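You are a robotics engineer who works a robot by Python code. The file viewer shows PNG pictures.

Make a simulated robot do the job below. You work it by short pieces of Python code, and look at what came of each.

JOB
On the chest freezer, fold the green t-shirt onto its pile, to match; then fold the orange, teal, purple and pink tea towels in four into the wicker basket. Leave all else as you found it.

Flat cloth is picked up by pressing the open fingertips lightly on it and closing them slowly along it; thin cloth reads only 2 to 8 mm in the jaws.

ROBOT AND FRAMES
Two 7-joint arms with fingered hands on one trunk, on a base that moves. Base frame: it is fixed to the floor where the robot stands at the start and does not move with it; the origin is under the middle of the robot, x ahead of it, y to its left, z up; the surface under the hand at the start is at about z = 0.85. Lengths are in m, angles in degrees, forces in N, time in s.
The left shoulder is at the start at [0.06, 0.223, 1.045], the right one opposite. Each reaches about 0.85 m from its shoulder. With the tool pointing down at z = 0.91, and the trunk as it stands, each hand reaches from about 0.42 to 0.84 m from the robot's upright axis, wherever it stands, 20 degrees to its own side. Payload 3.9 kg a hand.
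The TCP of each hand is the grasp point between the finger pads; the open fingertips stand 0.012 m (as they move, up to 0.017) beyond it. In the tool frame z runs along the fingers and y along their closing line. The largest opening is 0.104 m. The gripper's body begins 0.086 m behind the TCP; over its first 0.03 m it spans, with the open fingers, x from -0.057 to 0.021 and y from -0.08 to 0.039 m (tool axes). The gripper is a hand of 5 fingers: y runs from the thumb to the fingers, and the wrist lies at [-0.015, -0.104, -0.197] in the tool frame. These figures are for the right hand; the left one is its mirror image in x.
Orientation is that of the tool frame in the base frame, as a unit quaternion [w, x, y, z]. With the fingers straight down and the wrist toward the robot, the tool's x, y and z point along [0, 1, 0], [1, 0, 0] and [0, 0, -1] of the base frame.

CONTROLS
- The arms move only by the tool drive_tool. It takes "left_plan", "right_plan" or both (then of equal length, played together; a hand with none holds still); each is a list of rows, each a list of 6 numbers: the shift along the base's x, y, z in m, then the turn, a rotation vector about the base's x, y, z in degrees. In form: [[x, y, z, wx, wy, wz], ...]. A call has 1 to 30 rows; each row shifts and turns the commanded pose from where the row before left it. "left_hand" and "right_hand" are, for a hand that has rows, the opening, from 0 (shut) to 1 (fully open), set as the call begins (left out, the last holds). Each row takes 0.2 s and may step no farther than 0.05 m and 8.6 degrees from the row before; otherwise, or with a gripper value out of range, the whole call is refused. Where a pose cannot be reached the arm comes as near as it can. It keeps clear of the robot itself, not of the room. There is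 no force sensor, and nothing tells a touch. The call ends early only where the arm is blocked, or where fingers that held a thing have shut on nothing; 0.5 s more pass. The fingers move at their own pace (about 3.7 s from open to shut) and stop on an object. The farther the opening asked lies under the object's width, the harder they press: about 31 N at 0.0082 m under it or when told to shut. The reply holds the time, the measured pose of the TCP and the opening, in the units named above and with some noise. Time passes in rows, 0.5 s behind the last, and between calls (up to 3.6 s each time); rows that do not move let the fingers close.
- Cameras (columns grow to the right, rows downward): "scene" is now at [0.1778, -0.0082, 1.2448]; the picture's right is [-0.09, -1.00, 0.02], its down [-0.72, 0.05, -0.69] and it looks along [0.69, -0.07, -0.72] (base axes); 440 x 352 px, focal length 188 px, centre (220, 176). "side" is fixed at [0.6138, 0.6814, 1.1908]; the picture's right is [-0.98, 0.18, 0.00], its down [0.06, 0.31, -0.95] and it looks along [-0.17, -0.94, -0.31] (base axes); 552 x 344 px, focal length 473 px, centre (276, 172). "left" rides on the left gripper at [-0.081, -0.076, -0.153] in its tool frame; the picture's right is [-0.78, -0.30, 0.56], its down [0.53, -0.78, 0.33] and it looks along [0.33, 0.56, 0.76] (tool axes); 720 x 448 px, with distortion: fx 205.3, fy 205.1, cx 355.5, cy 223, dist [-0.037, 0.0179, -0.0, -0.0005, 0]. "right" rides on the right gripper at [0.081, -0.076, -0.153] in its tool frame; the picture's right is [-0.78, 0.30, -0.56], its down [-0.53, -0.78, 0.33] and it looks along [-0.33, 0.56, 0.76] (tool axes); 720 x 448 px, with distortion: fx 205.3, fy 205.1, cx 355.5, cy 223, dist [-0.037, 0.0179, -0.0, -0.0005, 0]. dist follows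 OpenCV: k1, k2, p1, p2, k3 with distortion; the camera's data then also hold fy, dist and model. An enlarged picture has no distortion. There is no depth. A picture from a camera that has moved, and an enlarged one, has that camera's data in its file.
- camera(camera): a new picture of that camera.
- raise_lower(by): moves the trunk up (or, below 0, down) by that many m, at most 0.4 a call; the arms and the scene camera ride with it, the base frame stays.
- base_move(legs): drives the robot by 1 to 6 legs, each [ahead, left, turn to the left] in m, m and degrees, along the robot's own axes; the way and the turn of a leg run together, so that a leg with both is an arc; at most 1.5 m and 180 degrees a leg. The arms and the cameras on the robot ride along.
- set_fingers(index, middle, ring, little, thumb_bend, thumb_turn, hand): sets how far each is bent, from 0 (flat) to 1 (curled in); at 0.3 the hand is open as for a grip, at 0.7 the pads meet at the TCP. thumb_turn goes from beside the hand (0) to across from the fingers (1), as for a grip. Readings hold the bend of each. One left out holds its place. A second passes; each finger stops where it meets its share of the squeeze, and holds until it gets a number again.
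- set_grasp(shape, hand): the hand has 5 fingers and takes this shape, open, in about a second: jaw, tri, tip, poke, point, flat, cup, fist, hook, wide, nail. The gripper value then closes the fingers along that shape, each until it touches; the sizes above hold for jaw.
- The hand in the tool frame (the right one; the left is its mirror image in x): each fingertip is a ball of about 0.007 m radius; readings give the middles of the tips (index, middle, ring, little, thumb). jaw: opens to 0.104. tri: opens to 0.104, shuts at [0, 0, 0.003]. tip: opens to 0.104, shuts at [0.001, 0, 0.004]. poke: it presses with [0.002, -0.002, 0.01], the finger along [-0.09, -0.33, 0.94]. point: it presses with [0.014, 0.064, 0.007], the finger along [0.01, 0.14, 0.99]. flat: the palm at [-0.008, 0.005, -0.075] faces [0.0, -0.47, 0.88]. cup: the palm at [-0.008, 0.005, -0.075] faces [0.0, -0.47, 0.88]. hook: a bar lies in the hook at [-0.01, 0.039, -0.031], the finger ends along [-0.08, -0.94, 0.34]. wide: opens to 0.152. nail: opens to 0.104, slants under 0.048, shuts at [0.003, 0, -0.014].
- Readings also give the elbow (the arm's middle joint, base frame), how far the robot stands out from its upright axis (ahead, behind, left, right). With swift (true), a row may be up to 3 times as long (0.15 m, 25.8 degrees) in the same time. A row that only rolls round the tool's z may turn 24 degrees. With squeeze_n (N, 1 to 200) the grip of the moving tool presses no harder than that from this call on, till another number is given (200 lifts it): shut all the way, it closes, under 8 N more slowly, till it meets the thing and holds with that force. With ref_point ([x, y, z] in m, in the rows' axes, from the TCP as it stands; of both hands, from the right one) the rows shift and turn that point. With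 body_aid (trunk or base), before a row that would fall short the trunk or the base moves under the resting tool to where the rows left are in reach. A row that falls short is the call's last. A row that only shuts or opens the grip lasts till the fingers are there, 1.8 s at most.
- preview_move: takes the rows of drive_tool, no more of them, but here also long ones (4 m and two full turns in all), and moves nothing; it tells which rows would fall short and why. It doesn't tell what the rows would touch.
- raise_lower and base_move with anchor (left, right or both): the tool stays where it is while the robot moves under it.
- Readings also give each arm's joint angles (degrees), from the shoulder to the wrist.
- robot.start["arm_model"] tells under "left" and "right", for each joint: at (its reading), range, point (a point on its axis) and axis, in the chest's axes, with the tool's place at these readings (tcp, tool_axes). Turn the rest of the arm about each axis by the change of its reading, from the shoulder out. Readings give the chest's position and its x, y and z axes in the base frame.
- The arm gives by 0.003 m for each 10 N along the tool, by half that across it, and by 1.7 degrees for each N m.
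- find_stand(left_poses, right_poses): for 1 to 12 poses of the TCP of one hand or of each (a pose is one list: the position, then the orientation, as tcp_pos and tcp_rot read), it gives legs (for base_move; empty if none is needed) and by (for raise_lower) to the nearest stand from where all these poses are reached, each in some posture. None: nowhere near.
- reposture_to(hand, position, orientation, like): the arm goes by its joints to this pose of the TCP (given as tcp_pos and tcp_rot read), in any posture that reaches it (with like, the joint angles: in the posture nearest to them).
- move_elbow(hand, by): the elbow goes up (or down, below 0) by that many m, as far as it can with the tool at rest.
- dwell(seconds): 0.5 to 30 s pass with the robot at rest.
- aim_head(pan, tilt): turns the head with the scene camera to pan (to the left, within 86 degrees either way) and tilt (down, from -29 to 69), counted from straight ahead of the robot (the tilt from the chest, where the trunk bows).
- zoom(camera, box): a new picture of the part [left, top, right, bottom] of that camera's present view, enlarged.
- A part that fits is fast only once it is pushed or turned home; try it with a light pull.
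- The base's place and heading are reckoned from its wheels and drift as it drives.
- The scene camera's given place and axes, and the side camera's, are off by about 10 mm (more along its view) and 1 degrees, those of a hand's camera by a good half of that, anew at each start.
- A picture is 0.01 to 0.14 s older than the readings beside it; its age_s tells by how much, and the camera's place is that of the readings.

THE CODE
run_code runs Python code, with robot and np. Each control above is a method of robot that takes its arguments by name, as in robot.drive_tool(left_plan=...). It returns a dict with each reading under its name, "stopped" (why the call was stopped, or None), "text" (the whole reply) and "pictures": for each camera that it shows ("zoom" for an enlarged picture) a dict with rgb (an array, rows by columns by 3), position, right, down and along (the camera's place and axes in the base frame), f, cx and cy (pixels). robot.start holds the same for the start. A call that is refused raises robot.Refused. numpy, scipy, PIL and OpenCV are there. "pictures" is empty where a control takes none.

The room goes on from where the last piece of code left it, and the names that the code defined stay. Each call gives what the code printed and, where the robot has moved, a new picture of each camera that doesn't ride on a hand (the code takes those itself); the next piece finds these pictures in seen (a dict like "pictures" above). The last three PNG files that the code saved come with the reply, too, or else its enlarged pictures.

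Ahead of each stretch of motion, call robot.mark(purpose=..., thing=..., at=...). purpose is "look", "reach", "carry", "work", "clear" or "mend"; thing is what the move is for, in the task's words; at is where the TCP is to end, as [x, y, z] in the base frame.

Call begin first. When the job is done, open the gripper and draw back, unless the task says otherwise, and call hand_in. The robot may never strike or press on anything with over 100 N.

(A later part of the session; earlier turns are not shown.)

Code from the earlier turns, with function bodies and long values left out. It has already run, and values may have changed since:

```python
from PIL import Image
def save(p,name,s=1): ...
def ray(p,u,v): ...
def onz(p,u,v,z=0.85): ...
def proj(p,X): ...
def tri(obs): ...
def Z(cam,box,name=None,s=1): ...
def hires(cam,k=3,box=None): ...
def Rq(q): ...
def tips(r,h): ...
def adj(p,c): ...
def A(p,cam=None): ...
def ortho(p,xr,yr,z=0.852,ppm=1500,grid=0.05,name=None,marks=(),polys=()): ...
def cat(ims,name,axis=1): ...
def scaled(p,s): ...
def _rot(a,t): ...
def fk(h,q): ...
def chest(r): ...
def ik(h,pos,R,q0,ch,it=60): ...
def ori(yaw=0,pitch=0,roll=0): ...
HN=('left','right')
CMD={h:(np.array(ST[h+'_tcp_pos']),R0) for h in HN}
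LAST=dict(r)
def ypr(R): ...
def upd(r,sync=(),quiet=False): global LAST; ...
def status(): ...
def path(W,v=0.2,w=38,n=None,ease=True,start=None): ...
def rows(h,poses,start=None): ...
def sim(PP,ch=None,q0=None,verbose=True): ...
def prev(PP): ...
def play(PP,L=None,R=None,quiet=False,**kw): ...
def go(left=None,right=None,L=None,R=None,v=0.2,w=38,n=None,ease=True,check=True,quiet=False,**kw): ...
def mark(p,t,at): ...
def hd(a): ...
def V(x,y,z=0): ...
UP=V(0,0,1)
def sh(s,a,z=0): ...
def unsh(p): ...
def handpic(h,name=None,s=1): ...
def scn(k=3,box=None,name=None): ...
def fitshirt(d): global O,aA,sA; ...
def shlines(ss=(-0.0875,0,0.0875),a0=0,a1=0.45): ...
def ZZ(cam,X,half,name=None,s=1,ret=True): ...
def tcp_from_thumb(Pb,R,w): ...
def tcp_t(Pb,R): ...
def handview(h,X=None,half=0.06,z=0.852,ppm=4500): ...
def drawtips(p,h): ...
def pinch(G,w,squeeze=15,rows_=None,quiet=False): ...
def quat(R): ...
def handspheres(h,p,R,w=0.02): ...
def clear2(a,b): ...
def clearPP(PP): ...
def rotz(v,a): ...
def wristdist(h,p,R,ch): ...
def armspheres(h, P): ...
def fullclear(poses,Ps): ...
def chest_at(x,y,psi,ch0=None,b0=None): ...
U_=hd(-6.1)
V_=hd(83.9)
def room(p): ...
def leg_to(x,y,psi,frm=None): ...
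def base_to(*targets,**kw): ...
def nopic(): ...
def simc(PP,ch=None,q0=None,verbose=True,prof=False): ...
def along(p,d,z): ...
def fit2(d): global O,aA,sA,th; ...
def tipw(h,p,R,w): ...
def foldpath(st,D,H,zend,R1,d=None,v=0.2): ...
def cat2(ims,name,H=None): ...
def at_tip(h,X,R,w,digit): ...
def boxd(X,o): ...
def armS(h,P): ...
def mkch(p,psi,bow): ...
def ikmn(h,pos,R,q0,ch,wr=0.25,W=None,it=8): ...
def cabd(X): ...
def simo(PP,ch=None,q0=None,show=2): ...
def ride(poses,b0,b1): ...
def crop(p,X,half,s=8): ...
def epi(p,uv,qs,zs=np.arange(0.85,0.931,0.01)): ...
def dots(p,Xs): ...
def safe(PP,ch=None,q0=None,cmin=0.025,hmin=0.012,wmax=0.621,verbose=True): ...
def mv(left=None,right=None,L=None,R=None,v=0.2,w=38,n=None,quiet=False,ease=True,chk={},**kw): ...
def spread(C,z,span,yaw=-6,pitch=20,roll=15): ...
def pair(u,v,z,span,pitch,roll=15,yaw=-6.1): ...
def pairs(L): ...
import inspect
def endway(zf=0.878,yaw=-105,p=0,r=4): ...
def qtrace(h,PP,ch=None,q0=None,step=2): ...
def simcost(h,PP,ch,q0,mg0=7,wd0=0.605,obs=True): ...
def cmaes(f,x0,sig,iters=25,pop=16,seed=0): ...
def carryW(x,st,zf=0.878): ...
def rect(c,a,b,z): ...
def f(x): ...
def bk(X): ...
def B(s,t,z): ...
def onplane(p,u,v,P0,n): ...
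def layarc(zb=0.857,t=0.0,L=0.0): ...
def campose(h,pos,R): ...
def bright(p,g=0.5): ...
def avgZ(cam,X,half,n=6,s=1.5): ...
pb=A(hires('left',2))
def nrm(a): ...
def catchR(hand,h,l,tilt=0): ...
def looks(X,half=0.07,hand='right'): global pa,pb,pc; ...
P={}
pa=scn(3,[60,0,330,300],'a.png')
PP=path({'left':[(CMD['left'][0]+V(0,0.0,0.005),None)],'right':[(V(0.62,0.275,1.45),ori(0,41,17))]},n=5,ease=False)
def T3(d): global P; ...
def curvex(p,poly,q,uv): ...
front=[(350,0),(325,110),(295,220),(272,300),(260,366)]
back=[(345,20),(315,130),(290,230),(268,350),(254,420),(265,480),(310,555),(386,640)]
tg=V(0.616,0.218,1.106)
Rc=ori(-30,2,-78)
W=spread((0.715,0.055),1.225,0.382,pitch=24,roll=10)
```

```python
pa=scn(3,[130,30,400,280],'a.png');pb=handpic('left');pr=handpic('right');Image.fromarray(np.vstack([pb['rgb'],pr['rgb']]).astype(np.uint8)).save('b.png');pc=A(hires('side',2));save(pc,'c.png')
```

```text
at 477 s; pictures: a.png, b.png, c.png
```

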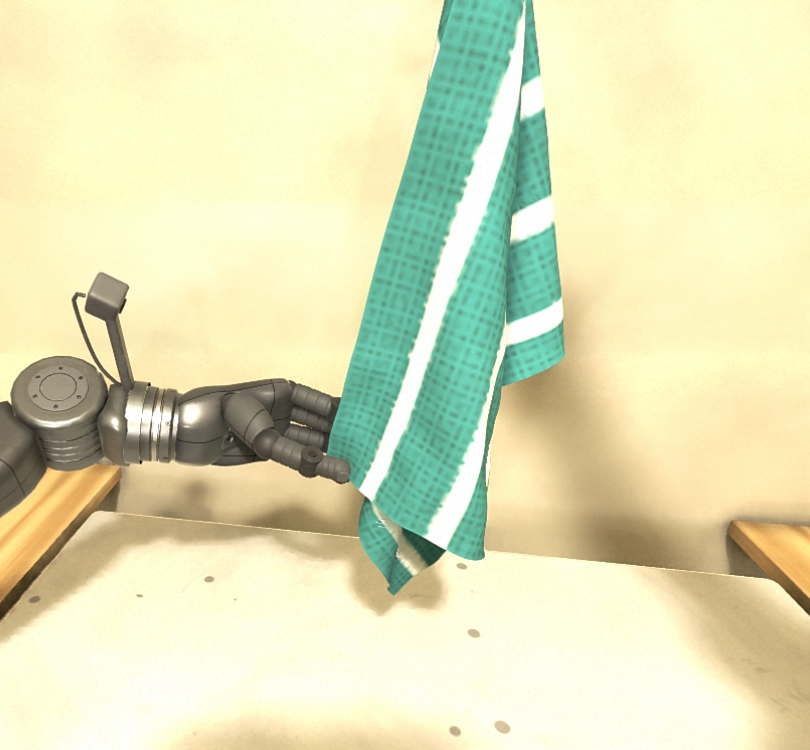

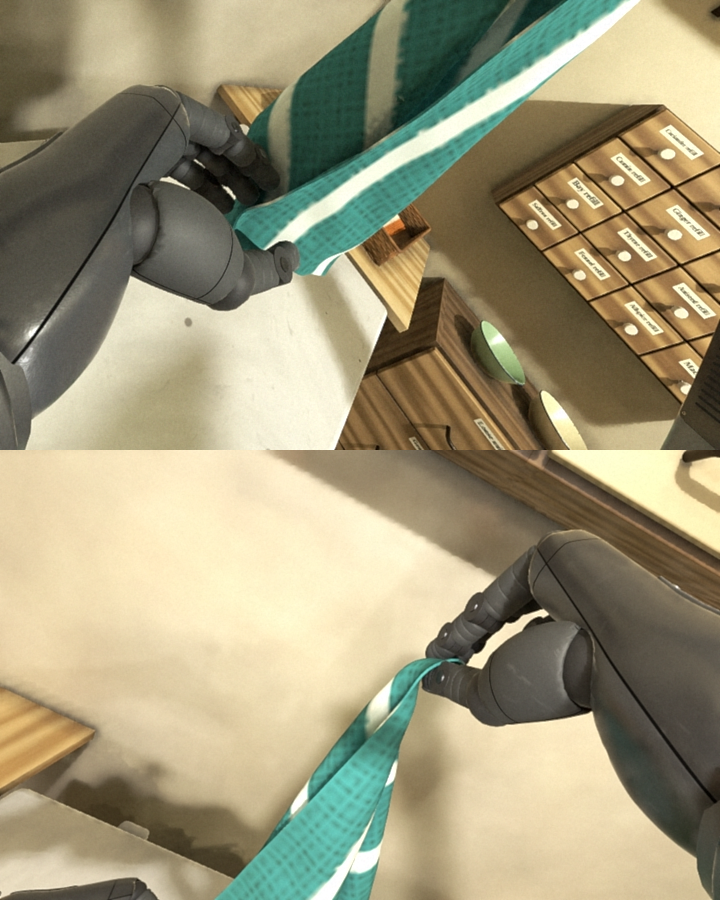

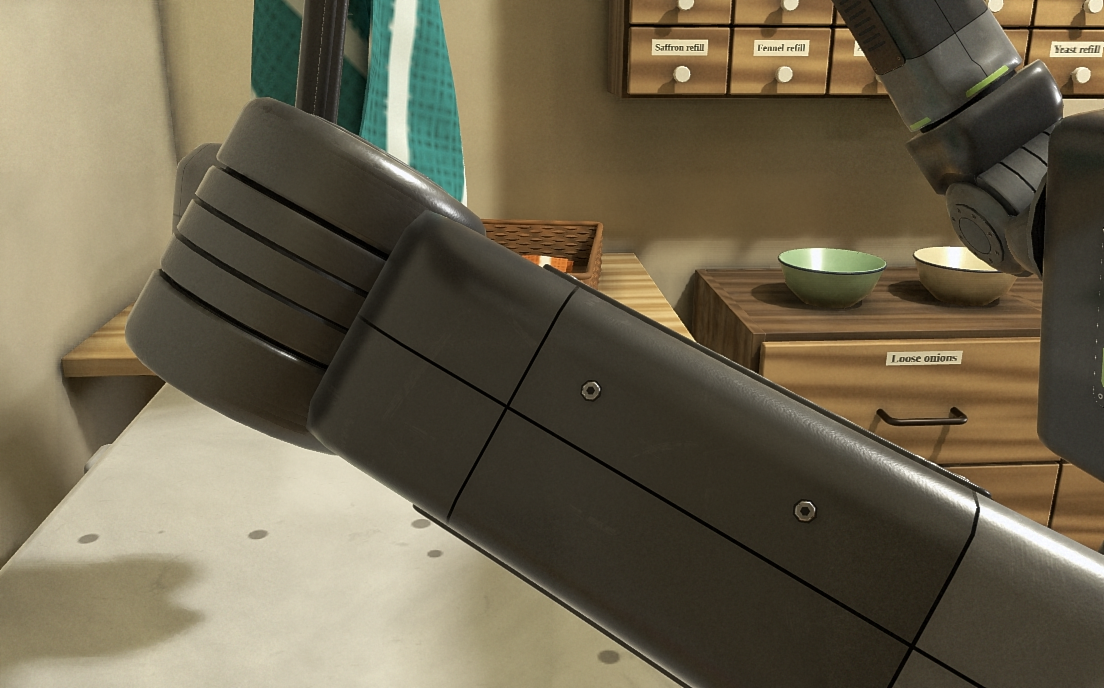

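```python
exec(inspect.getsource(spread).replace("roll=15):","roll=15,zr=1.0):").replace("min(1,f*2.5)","min(1,f*zr)").replace("def spread","def spread2"))
W=spread2((0.715,0.055),1.225,0.382,pitch=24,roll=10)
PP=path(W);print([round(float(np.linalg.norm(a[0]-b[0])),3) for a,b in zip(PP['left'],PP['right'])]);assert safe(PP)
mark('work','teal tea towel',W['left'][-1][0])
pinch({'left':V(0,0,0)},0.03,squeeze=25,quiet=True);print(LAST['left_bend'])
mv(**W)
```

```text
[0.375, 0.366, 0.359, 0.355, 0.352, 0.351, 0.352, 0.355, 0.359, 0.366, 0.376, 0.382]
OK rows 12 hands 0.228 | l clear 0.131 top wd 0.578 margin (28, 5) err 0.000 elb [0.36 0.51 1.26] q [135, 8, -100, 55, 89, -54, 48] | r clear 0.232 hand-wall wd 0.578 margin (15, 1) err 0.000 elb [ 0.28 -0.24  1.19] q [137, 57, -95, 72, 86, -63, 27]
INFO: ["left joints allow a turn about the tool's z of: [70.0, -90.0]"]
[0.69, 0.72, 0.72, 0.72, 0.7, 1.0]
OK rows 12 hands 0.228 | l clear 0.131 top wd 0.578 margin (28, 5) err 0.000 elb [0.36 0.51 1.26] q [135, 8, -100, 55, 89, -54, 48] | r clear 0.232 hand-wall wd 0.578 margin (15, 1) err 0.000 elb [ 0.28 -0.24  1.19] q [137, 57, -95, 72, 86, -63, 27]
INFO: ["left joints allow a turn about the tool's z of: [50.0, -50.0]", "right joints allow a turn about the tool's z of: [100.0, -60.0]"]
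L [0.7355 0.246  1.2244] err mm [ 0.5  1.  -0.6] ypr [ -6.   24.1 -10.1] w 0.0 tipz [1.2157 1.212  1.2133] q [134, 9, -98, 56, 87, -55, 48]
R [ 0.6955 -0.1335  1.2254] err mm [0.5 1.5 0.4] ypr [-5.8 24.3  9.7] w 0.0 tipz [1.2165 1.2138 1.211 ] q [137, 57, -94, 73, 85, -64, 27]
t 484.1 base [0.0543, 0.2426, 2.3] chest [0.0651, 0.2425, 1.0721] bow 8.5
elbows [0.357, 0.511, 1.257] [0.275, -0.235, 1.188] bend [0.68, 0.72, 0.72, 0.72, 0.7] [0.69, 0.7, 0.72, 0.72, 0.7]
at 484 s; pictures: scene, side
```

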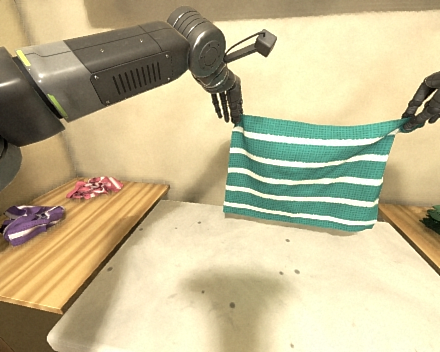

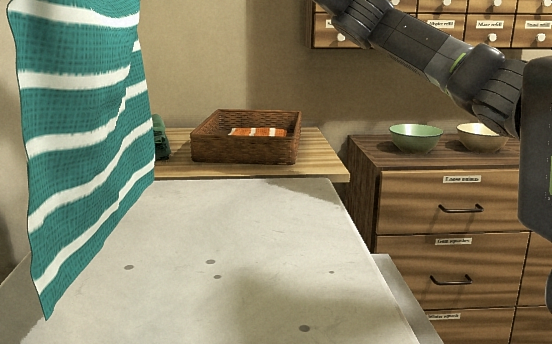

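```python
pa=scn(4,[205,90,425,250],'a.png');pb=handpic('left');pr=handpic('right');Image.fromarray(np.vstack([pb['rgb'],pr['rgb']]).astype(np.uint8)).save('b.png');pc=A(hires('side',2));save(pc,'c.png')
```

```text
at 486 s; pictures: a.png, b.png, c.png
```

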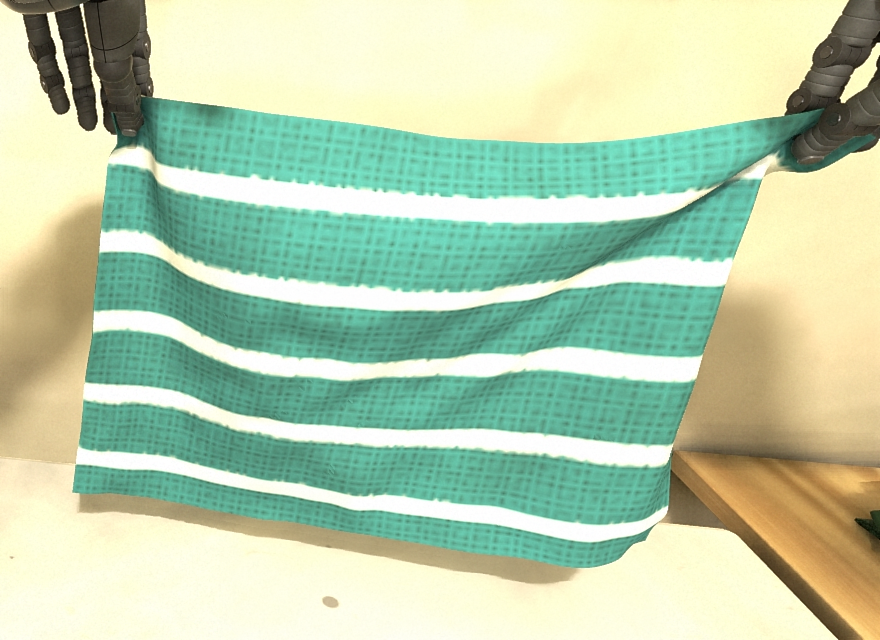

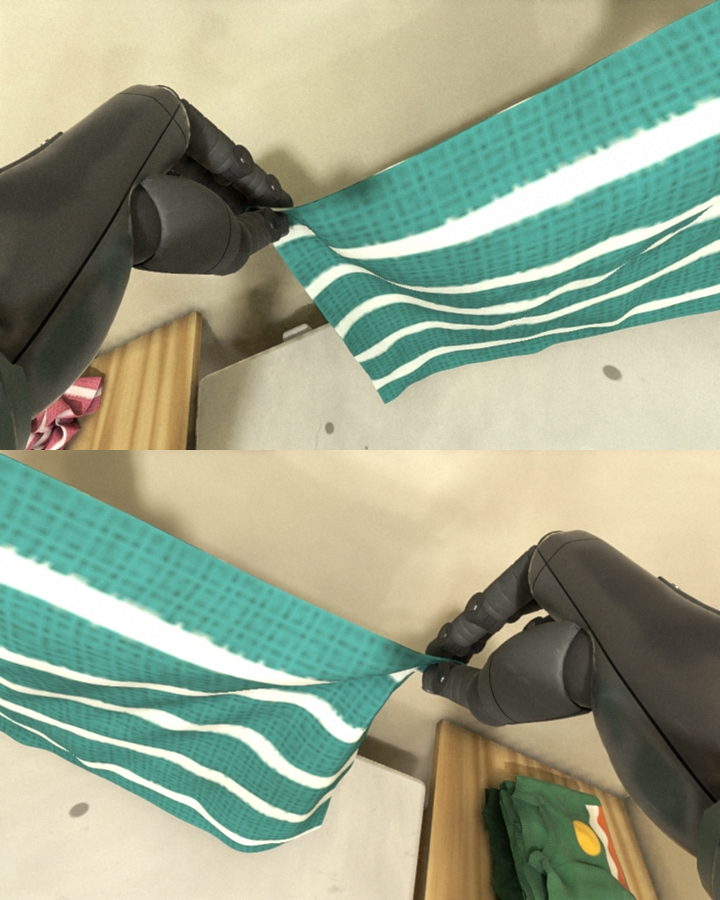

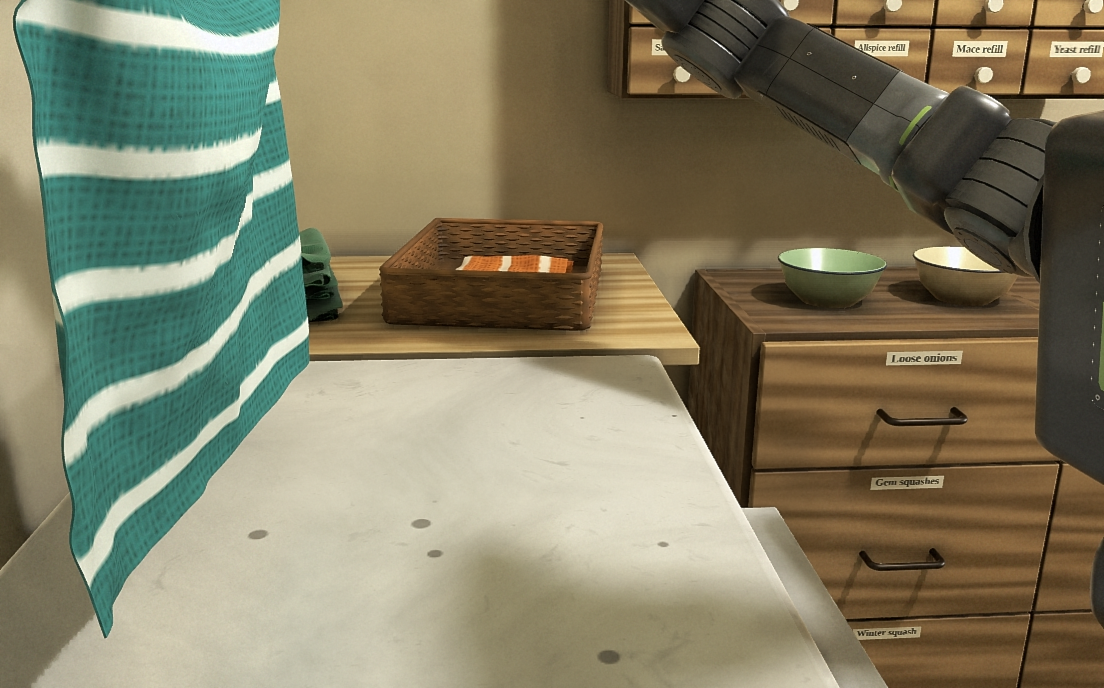

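```python
T3(dict(BL=[(pa,73,492),(pb,385,404)],BLs=[(pa,73,492),(pc,106,637)],BR=[(pa,645,541),(pr,321,377)],BRs=[(pa,668,508),(pr,330,348)]))
for k in P: print(k,np.round(room(P[k]),3))
print(room(CMD['left'][0]),room(CMD['right'][0]))
for uv in [(145,97),(300,120),(470,141),(650,138),(820,110),(350,528),(590,567)]: print(uv,np.round(room(onplane(pa,*uv,U_*0.708,U_)),3))
```

```text
BL [0.746 0.279 0.916] [[-0.4, -0.1], [0.3, -0.1]]
BLs [0.743 0.278 0.923] [[1.9, -5.0], [6.2, 7.3]]
BR [ 0.714 -0.156  0.919] [[2.4, 1.1], [-0.7, -1.3]]
BRs [ 0.725 -0.158  0.949] [[-13.2, -6.6], [3.6, 7.6]]
BL [0.712 0.357 0.916]
BLs [0.709 0.355 0.923]
BR [ 0.727 -0.079  0.919]
BRs [ 0.738 -0.08   0.949]
[0.7048 0.3217 1.225 ] [ 0.7054 -0.0603  1.225 ]
(145, 97) [0.708 0.312 1.233]
(300, 120) [0.708 0.215 1.222]
(470, 141) [0.708 0.114 1.212]
(650, 138) [0.708 0.018 1.217]
(820, 110) [ 0.708 -0.061  1.235]
(350, 528) [0.708 0.137 0.915]
(590, 567) [ 0.708 -0.036  0.905]
at 486 s; pictures: none, as the robot has not moved
```

```python
v0=0.131
W=pairs([(0.735,v0,1.185,0.386,24,10),(0.71,v0,1.15,0.386,22,10),(0.60,v0,1.055,0.386,18,10),(0.50,v0,0.978,0.386,14,10)])
mark('work','teal tea towel',W['left'][-1][0])
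mv(**W,v=0.14)
pa=scn(4,[170,130,430,330],'a.png');pb=handpic('left');pr=handpic('right');Image.fromarray(np.vstack([pb['rgb'],pr['rgb']]).astype(np.uint8)).save('b.png');pc=A(hires('side',2));save(pc,'c.png')
```

```text
OK rows 15 hands 0.230 | l clear 0.163 rack wd 0.587 margin (20, 4) err 0.000 elb [0.34 0.62 1.22] q [132, 29, -111, 124, 57, -61, 103] | r clear 0.165 bowls wd 0.540 margin (11, 4) err 0.000 elb [ 0.1  -0.31  1.04] q [129, 100, -101, 133, 71, -64, 48]
INFO: ["left joints allow a turn about the tool's z of: [40.0, -140.0]", "right joints allow a turn about the tool's z of: [120.0, -210.0]"]
L [0.5316 0.2714 0.9771] err mm [ 0.   2.4 -0.9] ypr [-6.  14.1 -9.9] w 0.0 tipz [0.9674 0.9652 0.9665] q [132, 29, -112, 124, 57, -61, 104]
R [ 0.4899 -0.1132  0.9786] err mm [-0.7  1.6  0.6] ypr [-5.9 14.3  9.8] w 0.0 tipz [0.9691 0.9657 0.9658] q [131, 100, -103, 133, 70, -64, 48]
t 490.3 base [0.0543, 0.2426, 2.3] chest [0.063, 0.2426, 1.0731] bow 8.3
elbows [0.335, 0.622, 1.228] [0.0971, -0.304, 1.044] bend [0.68, 0.72, 0.72, 0.72, 0.7] [0.69, 0.7, 0.72, 0.72, 0.7]
at 491 s; pictures: scene, side, a.png, b.png, c.png
```

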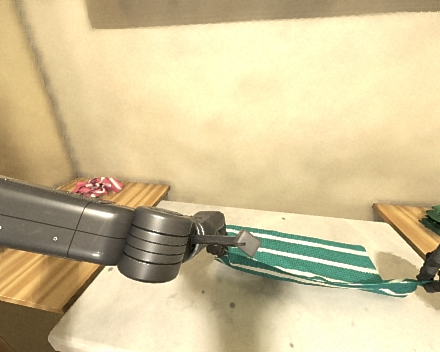

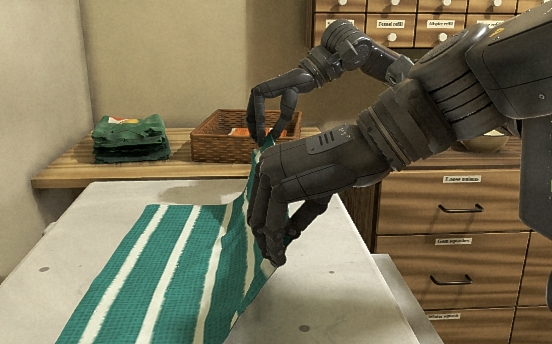

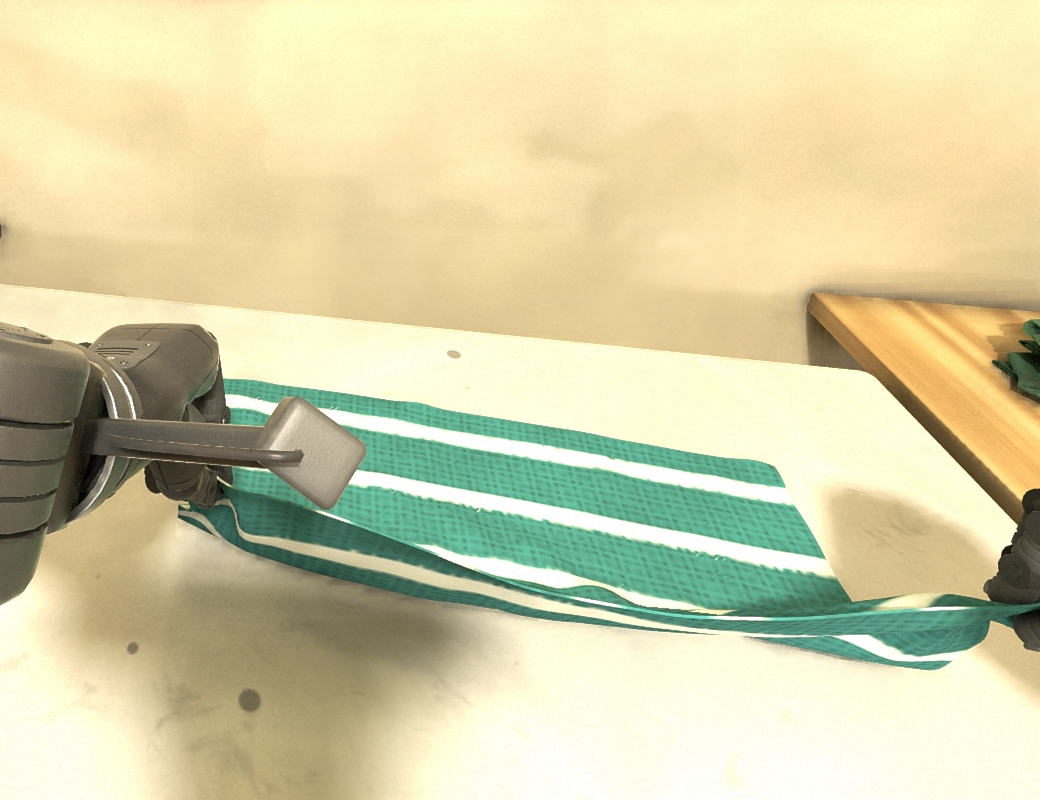

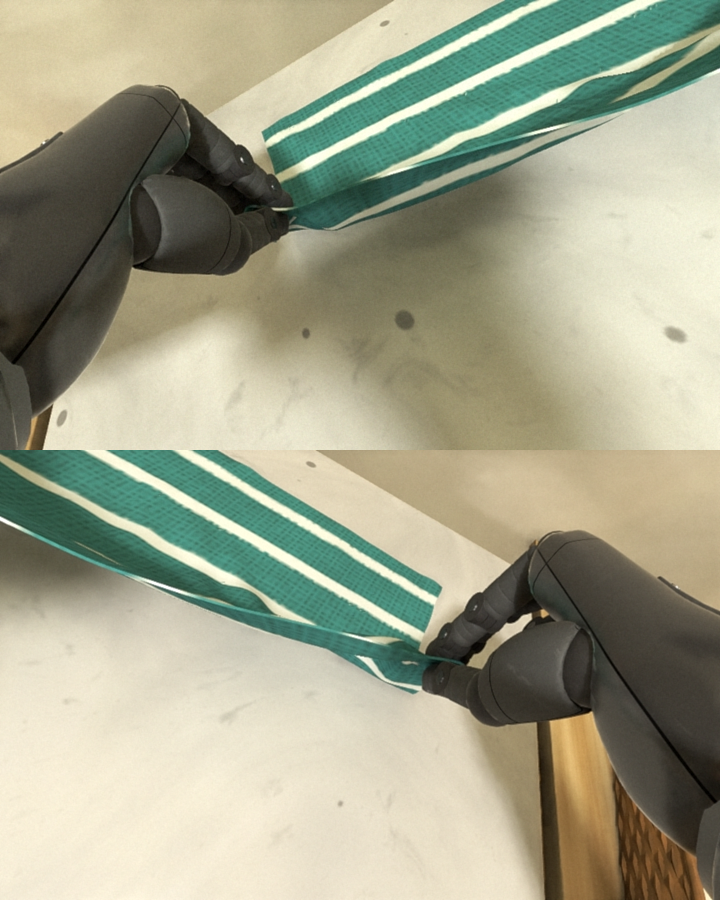

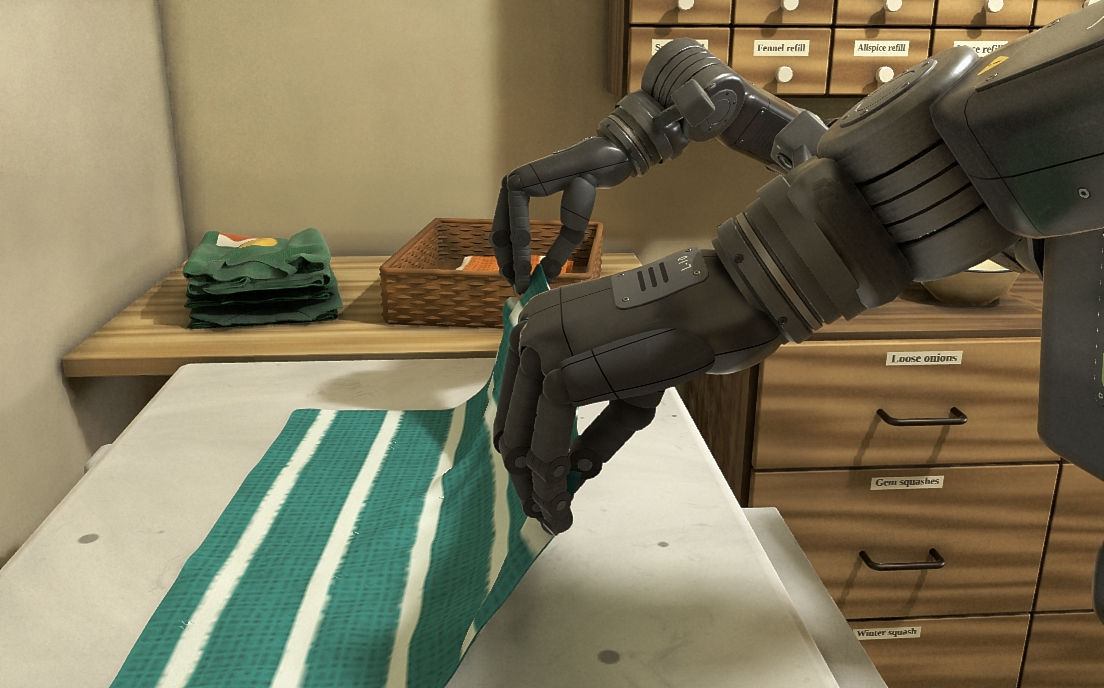

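```python
print('L',room(onz(pb,262,132,0.852)).round(3),'R',room(onz(pr,441,137,0.852)).round(3),room(onz(pa,775,465,0.852)).round(3))
print('edge',[room(onz(pa,*uv,0.852)).round(3) for uv in [(250,380),(400,402),(500,420),(620,440),(700,456)]])
print([room(onz(pb,*uv,0.852)).round(3) for uv in [(330,92),(400,52),(490,3)]],[room(onz(pr,*uv,0.852)).round(3) for uv in [(410,110),(340,72),(240,5)]])
print('hems',room(onz(pb,279,178,0.852)).round(3),room(onz(pr,423,187,0.852)).round(3))
zl=ZZ('left',CMD['left'][0],0.04,s=1.2);zr=ZZ('right',CMD['right'][0],0.04,s=1.2);save(zl,'a.png');save(zr,'b.png')
ZZ('scene',CMD['right'][0],0.05,'c.png',s=2);
```

```text
L [0.732 0.354 0.852] R [ 0.713 -0.083  0.852] [ 0.713 -0.086  0.852]
edge [array([0.735, 0.327, 0.852]), array([0.731, 0.197, 0.852]), array([0.724, 0.116, 0.852]), array([0.719, 0.024, 0.852]), array([ 0.712, -0.032,  0.852])]
[array([0.735, 0.253, 0.852]), array([0.736, 0.159, 0.852]), array([0.733, 0.051, 0.852])] [array([ 0.731, -0.033,  0.852]), array([0.729, 0.065, 0.852]), array([0.747, 0.202, 0.852])]
hems [0.644 0.35  0.852] [ 0.623 -0.079  0.852]
at 491 s; pictures: a.png, b.png, c.png
```

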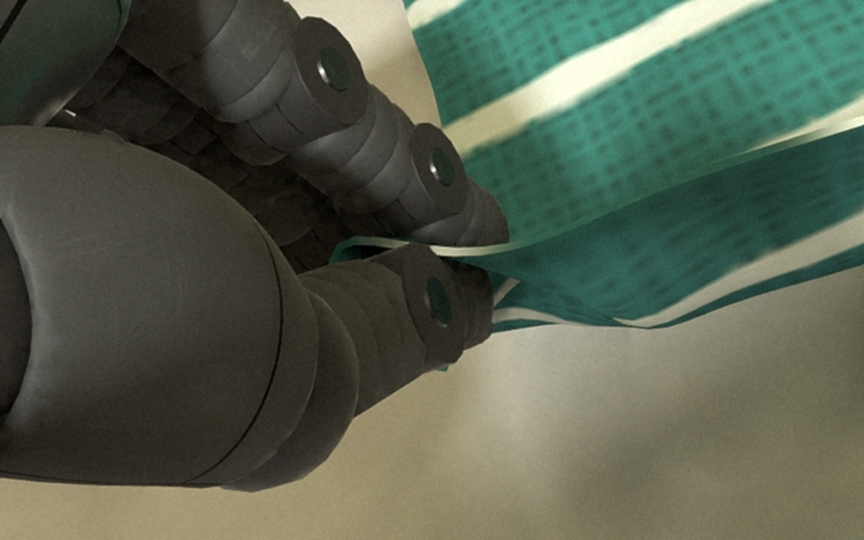

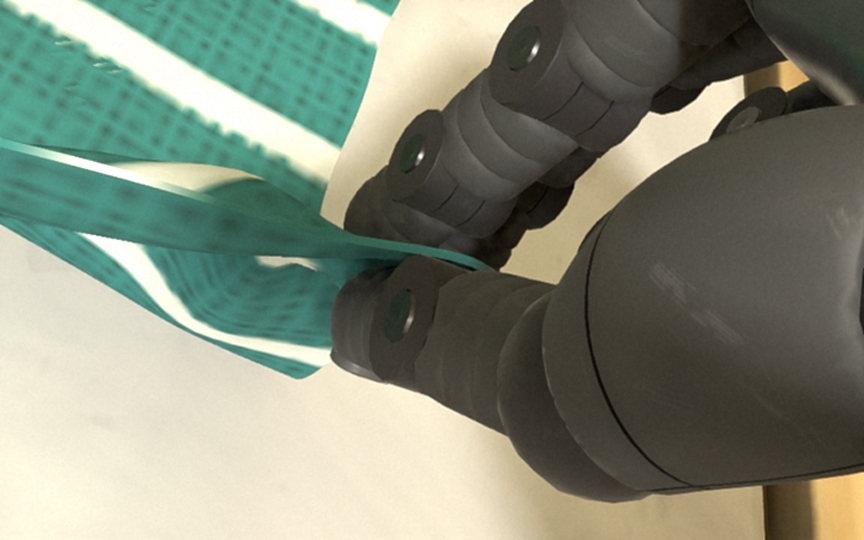

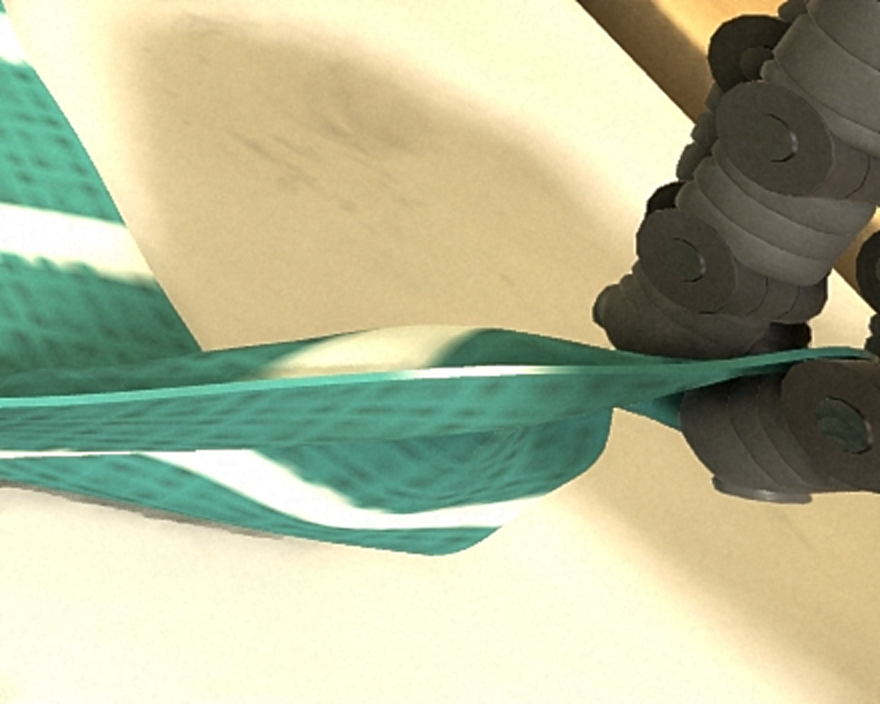

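```python
v0=0.138
W=pairs([(0.52,0.133,0.99,0.387,10,10,-6.5),(0.575,0.135,0.994,0.388,2,10,-7),(0.645,0.137,0.937,0.389,-5,10,-7.7),(0.696,v0,0.877,0.389,-10,10,-8.1)])
mark('work','teal tea towel',W['left'][-1][0])
mv(**W,v=0.13)
def duo(name='b.png',half=0.06,z=0.856):
    ims=[handview(h,half=half,z=z) for h in HN];Image.fromarray(np.hstack(ims)).save(name)
pa=scn(4,[190,180,410,310],'a.png');duo();pc=A(hires('side',2));save(pc,'c.png')
```

```text
OK rows 11 hands 0.233 | l clear 0.167 rack wd 0.601 margin (24, 4) err 0.000 elb [0.42 0.48 1.11] q [106, 2, -107, 43, 102, -56, 34] | r clear 0.156 basket wd 0.528 margin (14, 4) err 0.000 elb [ 0.31 -0.24  1.11] q [112, 58, -109, 74, 94, -57, 31]
INFO: ["left joints allow a turn about the tool's z of: [40.0, -40.0]", "right joints allow a turn about the tool's z of: [100.0, -70.0]"]
L [0.7344 0.2583 0.8757] err mm [ 0.3  2.5 -1.3] ypr [ -8.  -10.2 -10.3] w 0.0 tipz [0.8637 0.8642 0.8678] q [106, 4, -106, 45, 100, -57, 36]
R [ 0.6791 -0.1272  0.8784] err mm [-0.2  2.1  1.4] ypr [ -8.1 -10.    9.7] w 0.0 tipz [0.868  0.8634 0.8702] q [112, 58, -108, 75, 93, -58, 32]
t 493.2 base [0.0543, 0.2426, 2.3] chest [0.0654, 0.2424, 1.0729] bow 8.5
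elbows [0.417, 0.485, 1.107] [0.307, -0.238, 1.106] bend [0.67, 0.72, 0.72, 0.72, 0.71] [0.69, 0.7, 0.72, 0.72, 0.7]
at 494 s; pictures: scene, side, a.png, b.png, c.png
```

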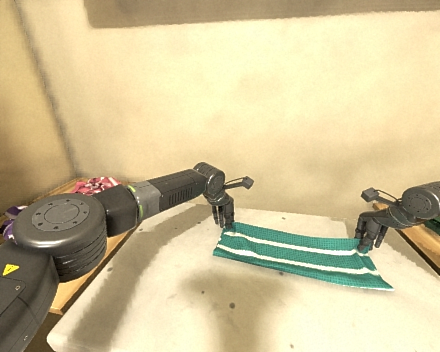

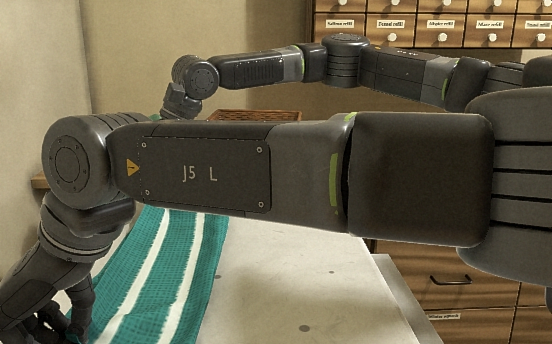

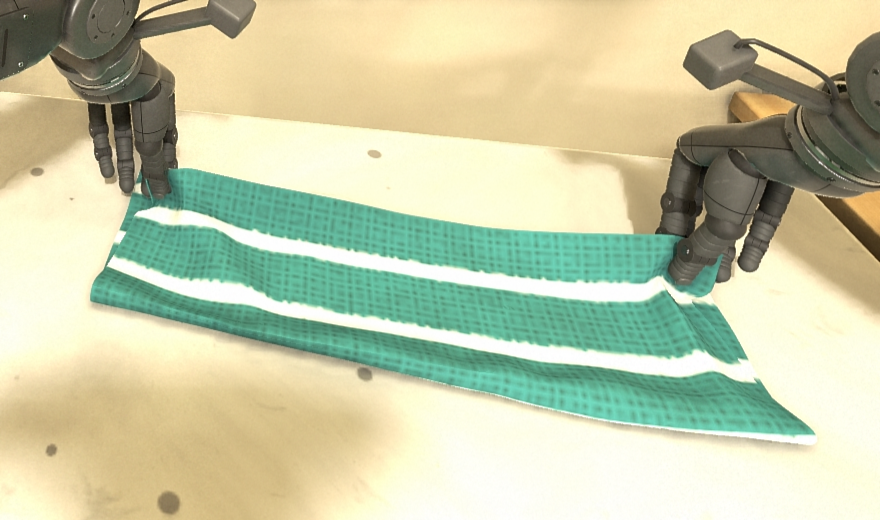

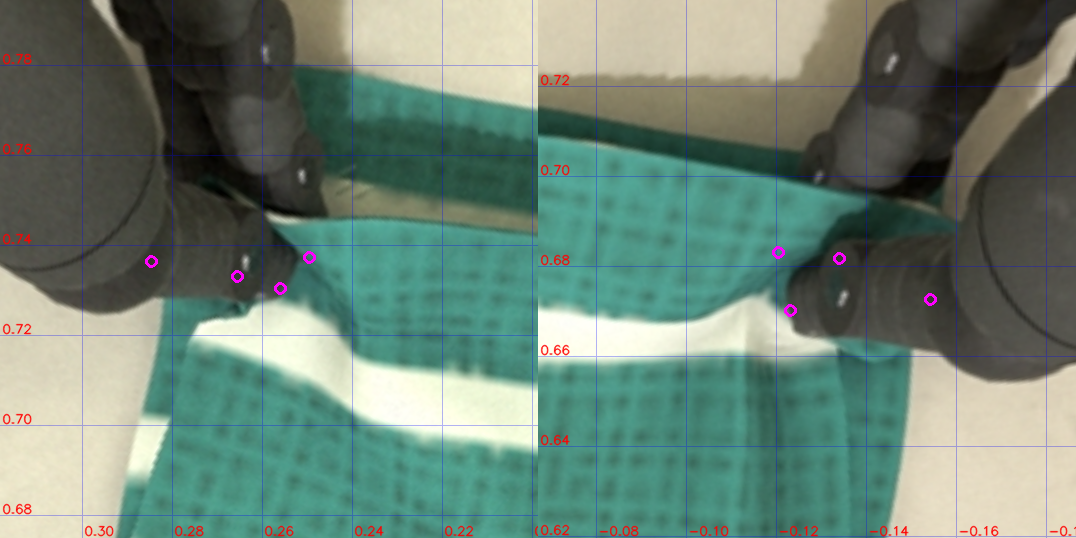

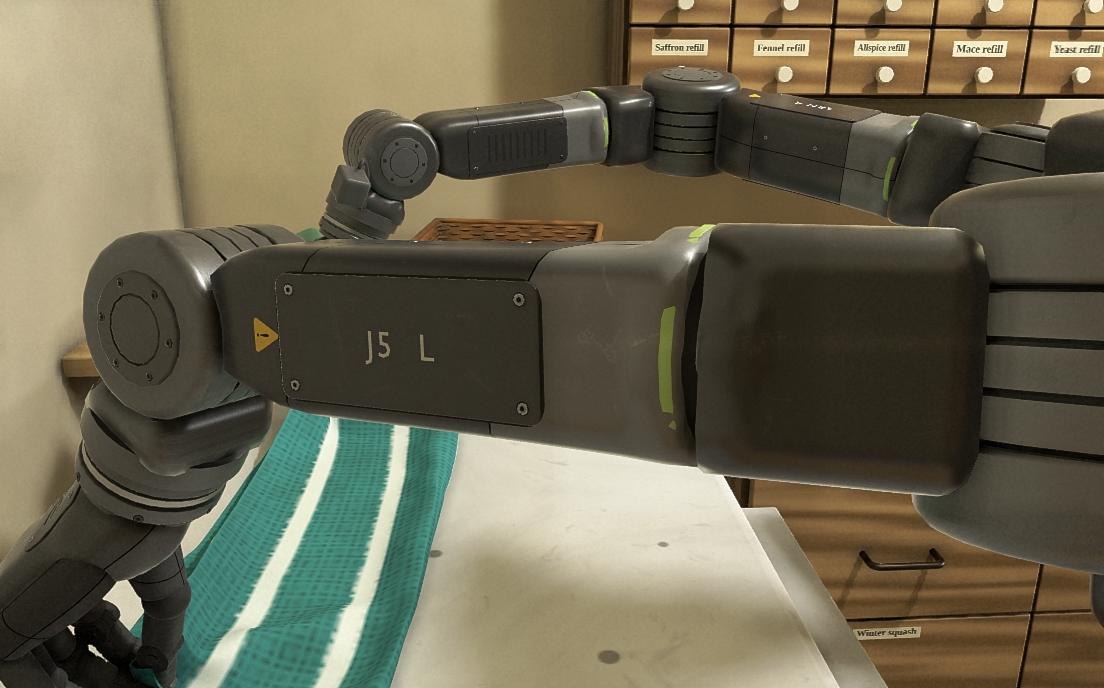

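```python
pb=A(hires('left',2));pr=A(hires('right',2))
i1=ortho(pb,(0.57,0.81),(0.12,0.33),0.857,3200,0.02);i2=ortho(pr,(0.51,0.75),(-0.21,0.0),0.857,3200,0.02)
cat2([i1,i2],'b.png',768);cat2([i1,i2],'b.png',768)
```

```text
at 494 s; pictures: b.png
```

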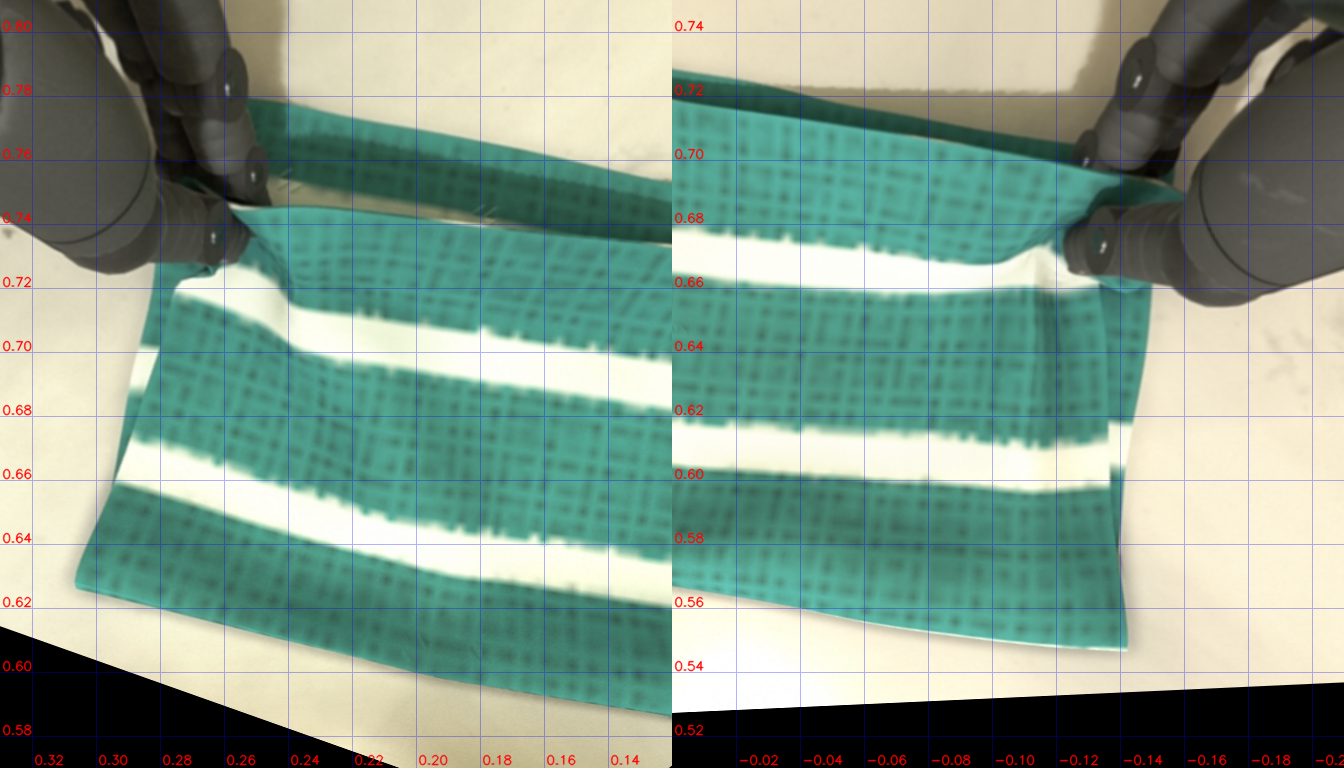

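```python
mv(left=[(CMD['left'][0]+U_*0.023+V_*0.002+UP*0.002,ori(-9,-6,-10))],right=[(CMD['right'][0]+U_*0.005-V_*0.003+UP*0.0,None)],v=0.05)
pb=A(hires('left',2));pr=A(hires('right',2))
i1=ortho(pb,(0.57,0.81),(0.12,0.33),0.857,3200,0.02);i2=ortho(pr,(0.51,0.75),(-0.21,0.0),0.857,3200,0.02)
cat2([i1,i2],'b.png',768)
```

```text
OK rows 4 hands 0.236 | l clear 0.178 top wd 0.608 margin (24, 2) err 0.000 elb [0.42 0.47 1.1 ] q [105, 1, -105, 39, 99, -54, 31] | r clear 0.152 basket wd 0.532 margin (39, 3) err 0.000 elb [ 0.31 -0.24  1.1 ] q [111, 58, -107, 73, 94, -58, 30]
INFO: ["left joints allow a turn about the tool's z of: [30.0, -30.0]", "right joints allow a turn about the tool's z of: [100.0, -70.0]"]
L [0.7581 0.2576 0.8782] err mm [ 0.9  2.2 -0.8] ypr [ -9.   -6.2 -10.3] w 0.0 tipz [0.8665 0.8665 0.87  ] q [105, 2, -104, 40, 99, -54, 31]
R [ 0.6839 -0.1314  0.8777] err mm [-0.1  1.4  0.7] ypr [ -8.2 -10.    9.7] w 0.0 tipz [0.8673 0.8627 0.8695] q [111, 58, -107, 74, 94, -58, 30]
t 495.4 base [0.0543, 0.2426, 2.3] chest [0.0656, 0.2422, 1.0729] bow 8.5
elbows [0.419, 0.474, 1.099] [0.31, -0.236, 1.105] bend [0.67, 0.72, 0.72, 0.72, 0.71] [0.69, 0.7, 0.72, 0.72, 0.7]
at 496 s; pictures: scene, side, b.png
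```

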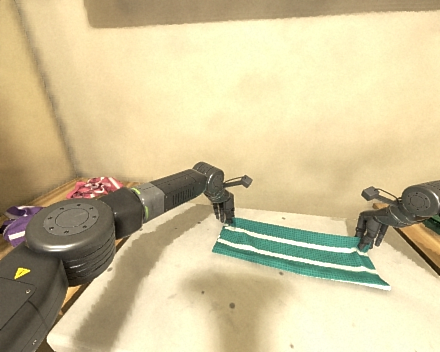

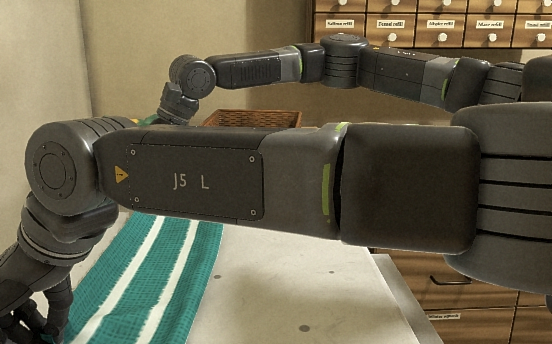

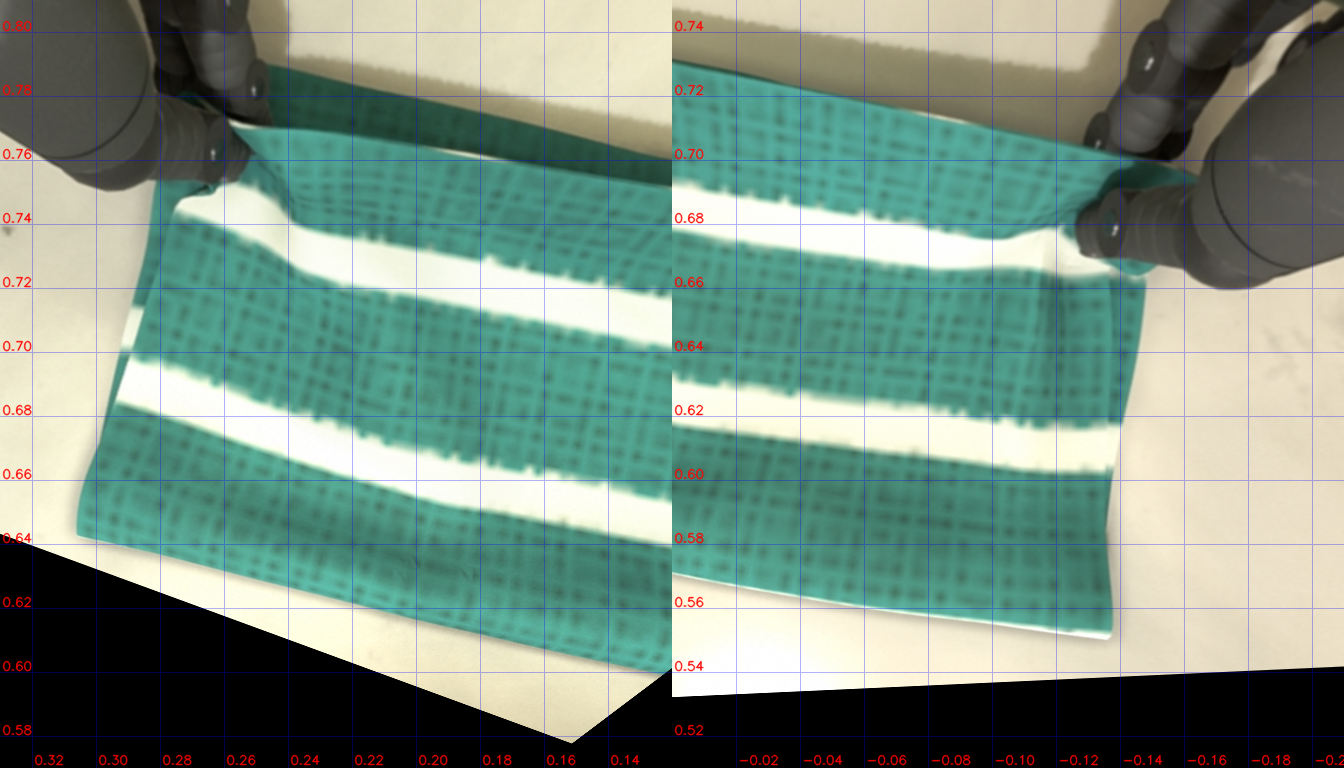

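```python
def release_path(WL,WR,nrel=4,v=0.18):
    PP={h:[CMD[h]]*nrel for h in HN}
    P2=path({'left':WL,'right':WR},v=v)
    for h in HN: PP[h]=PP[h]+P2[h]
    return PP
l0,r0=CMD['left'][0],CMD['right'][0]
for hp,ho in [(V(0.68,0.86,1.03),(60,20)),(V(0.68,0.86,1.03),(70,25)),(V(0.70,0.84,1.03),(55,20)),(V(0.68,0.80,1.03),(50,20))]:
    WL=[(l0+U_*0.008+UP*0.035,ori(-8,0,-8)),(V(0.735,0.42,1.0),ori(8,12,-3)),(hp,ori(*ho))]
    WR=[(r0+UP*0.035,ori(-6,-6,8)),(V(0.675,-0.06,0.95),ori(20,0,4)),(V(0.672,0.065,0.93),ori(79,2))]
    PP=release_path(WL,WR);safe(PP)
```

```text
OK rows 24 hands 0.231 | l clear 0.074 rack wd 0.607 margin (12, 3) err 0.000 elb [0.28 0.71 1.19] q [132, 48, -134, 60, 63, -64, 75] | r clear 0.151 basket wd 0.559 margin (39, 3) err 0.000 elb [ 0.39 -0.16  1.09] q [104, 39, -89, 63, 123, -73, -56]
OK rows 24 hands 0.231 | l clear 0.096 rack wd 0.607 margin (10, 3) err 0.000 elb [0.3  0.69 1.19] q [130, 43, -137, 58, 59, -71, 87] | r clear 0.151 basket wd 0.559 margin (39, 3) err 0.000 elb [ 0.39 -0.16  1.09] q [104, 39, -89, 63, 123, -73, -56]
OK rows 23 hands 0.231 | l clear 0.084 rack wd 0.607 margin (14, 3) err 0.000 elb [0.29 0.7  1.19] q [131, 46, -133, 59, 65, -60, 73] | r clear 0.151 basket wd 0.559 margin (39, 3) err 0.000 elb [ 0.39 -0.16  1.09] q [104, 39, -89, 63, 123, -73, -56]
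OK rows 22 hands 0.231 | l clear 0.072 rack wd 0.607 margin (13, 3) err 0.000 elb [0.26 0.72 1.19] q [137, 51, -133, 74, 61, -63, 76] | r clear 0.151 basket wd 0.559 margin (39, 3) err 0.000 elb [ 0.39 -0.16  1.09] q [104, 39, -89, 63, 123, -73, -57]
at 496 s; pictures: none, as the robot has not moved
```

```python
WL=[(l0+U_*0.008+UP*0.035,ori(-8,0,-8)),(V(0.735,0.42,1.0),ori(8,12,-3)),(V(0.68,0.86,1.03),ori(62,20))]
PP=release_path(WL,WR);assert safe(PP)
mark('clear','teal tea towel',WR[-1][0])
play(PP,L=0.5,R=0.67);print(LAST['left_elbow'],LAST['right_elbow'])
pa=scn(4,[190,180,410,310],'a.png');pr=A(hires('right',2))
ortho(pa,(0.5,0.85),(-0.2,0.35),0.856,2000,0.05,'o.png');ortho(pr,(0.5,0.85),(-0.2,0.35),0.856,2000,0.05,'o2.png');
```

```text
OK rows 24 hands 0.231 | l clear 0.078 rack wd 0.607 margin (12, 3) err 0.000 elb [0.29 0.7  1.19] q [132, 47, -134, 59, 64, -65, 77] | r clear 0.151 basket wd 0.559 margin (39, 3) err 0.000 elb [ 0.39 -0.16  1.09] q [104, 39, -89, 63, 123, -73, -56]
INFO: ["left joints allow a turn about the tool's z of: [80.0, -40.0]", "right joints allow a turn about the tool's z of: [200.0, -40.0]"]
L [0.6801 0.8626 1.0293] err mm [ 0.1  2.6 -0.7] ypr [62.1 19.7 -0.2] w 0.0516 tipz [1.0298 1.0294 1.0075] q [128, 50, -123, 60, 57, -69, 74]
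R [0.672  0.0663 0.9308] err mm [0.  1.3 0.8] ypr [79.   2.2 -0.1] w 0.069 tipz [0.9214 0.9217 0.9195] q [104, 40, -88, 63, 123, -73, -56]
t 502.8 base [0.0543, 0.2426, 2.3] chest [0.0657, 0.245, 1.0716] bow 8.6
[0.283, 0.7159, 1.168] [0.383, -0.161, 1.091]
at 503 s; pictures: scene, side, a.png, o.png, o2.png
```

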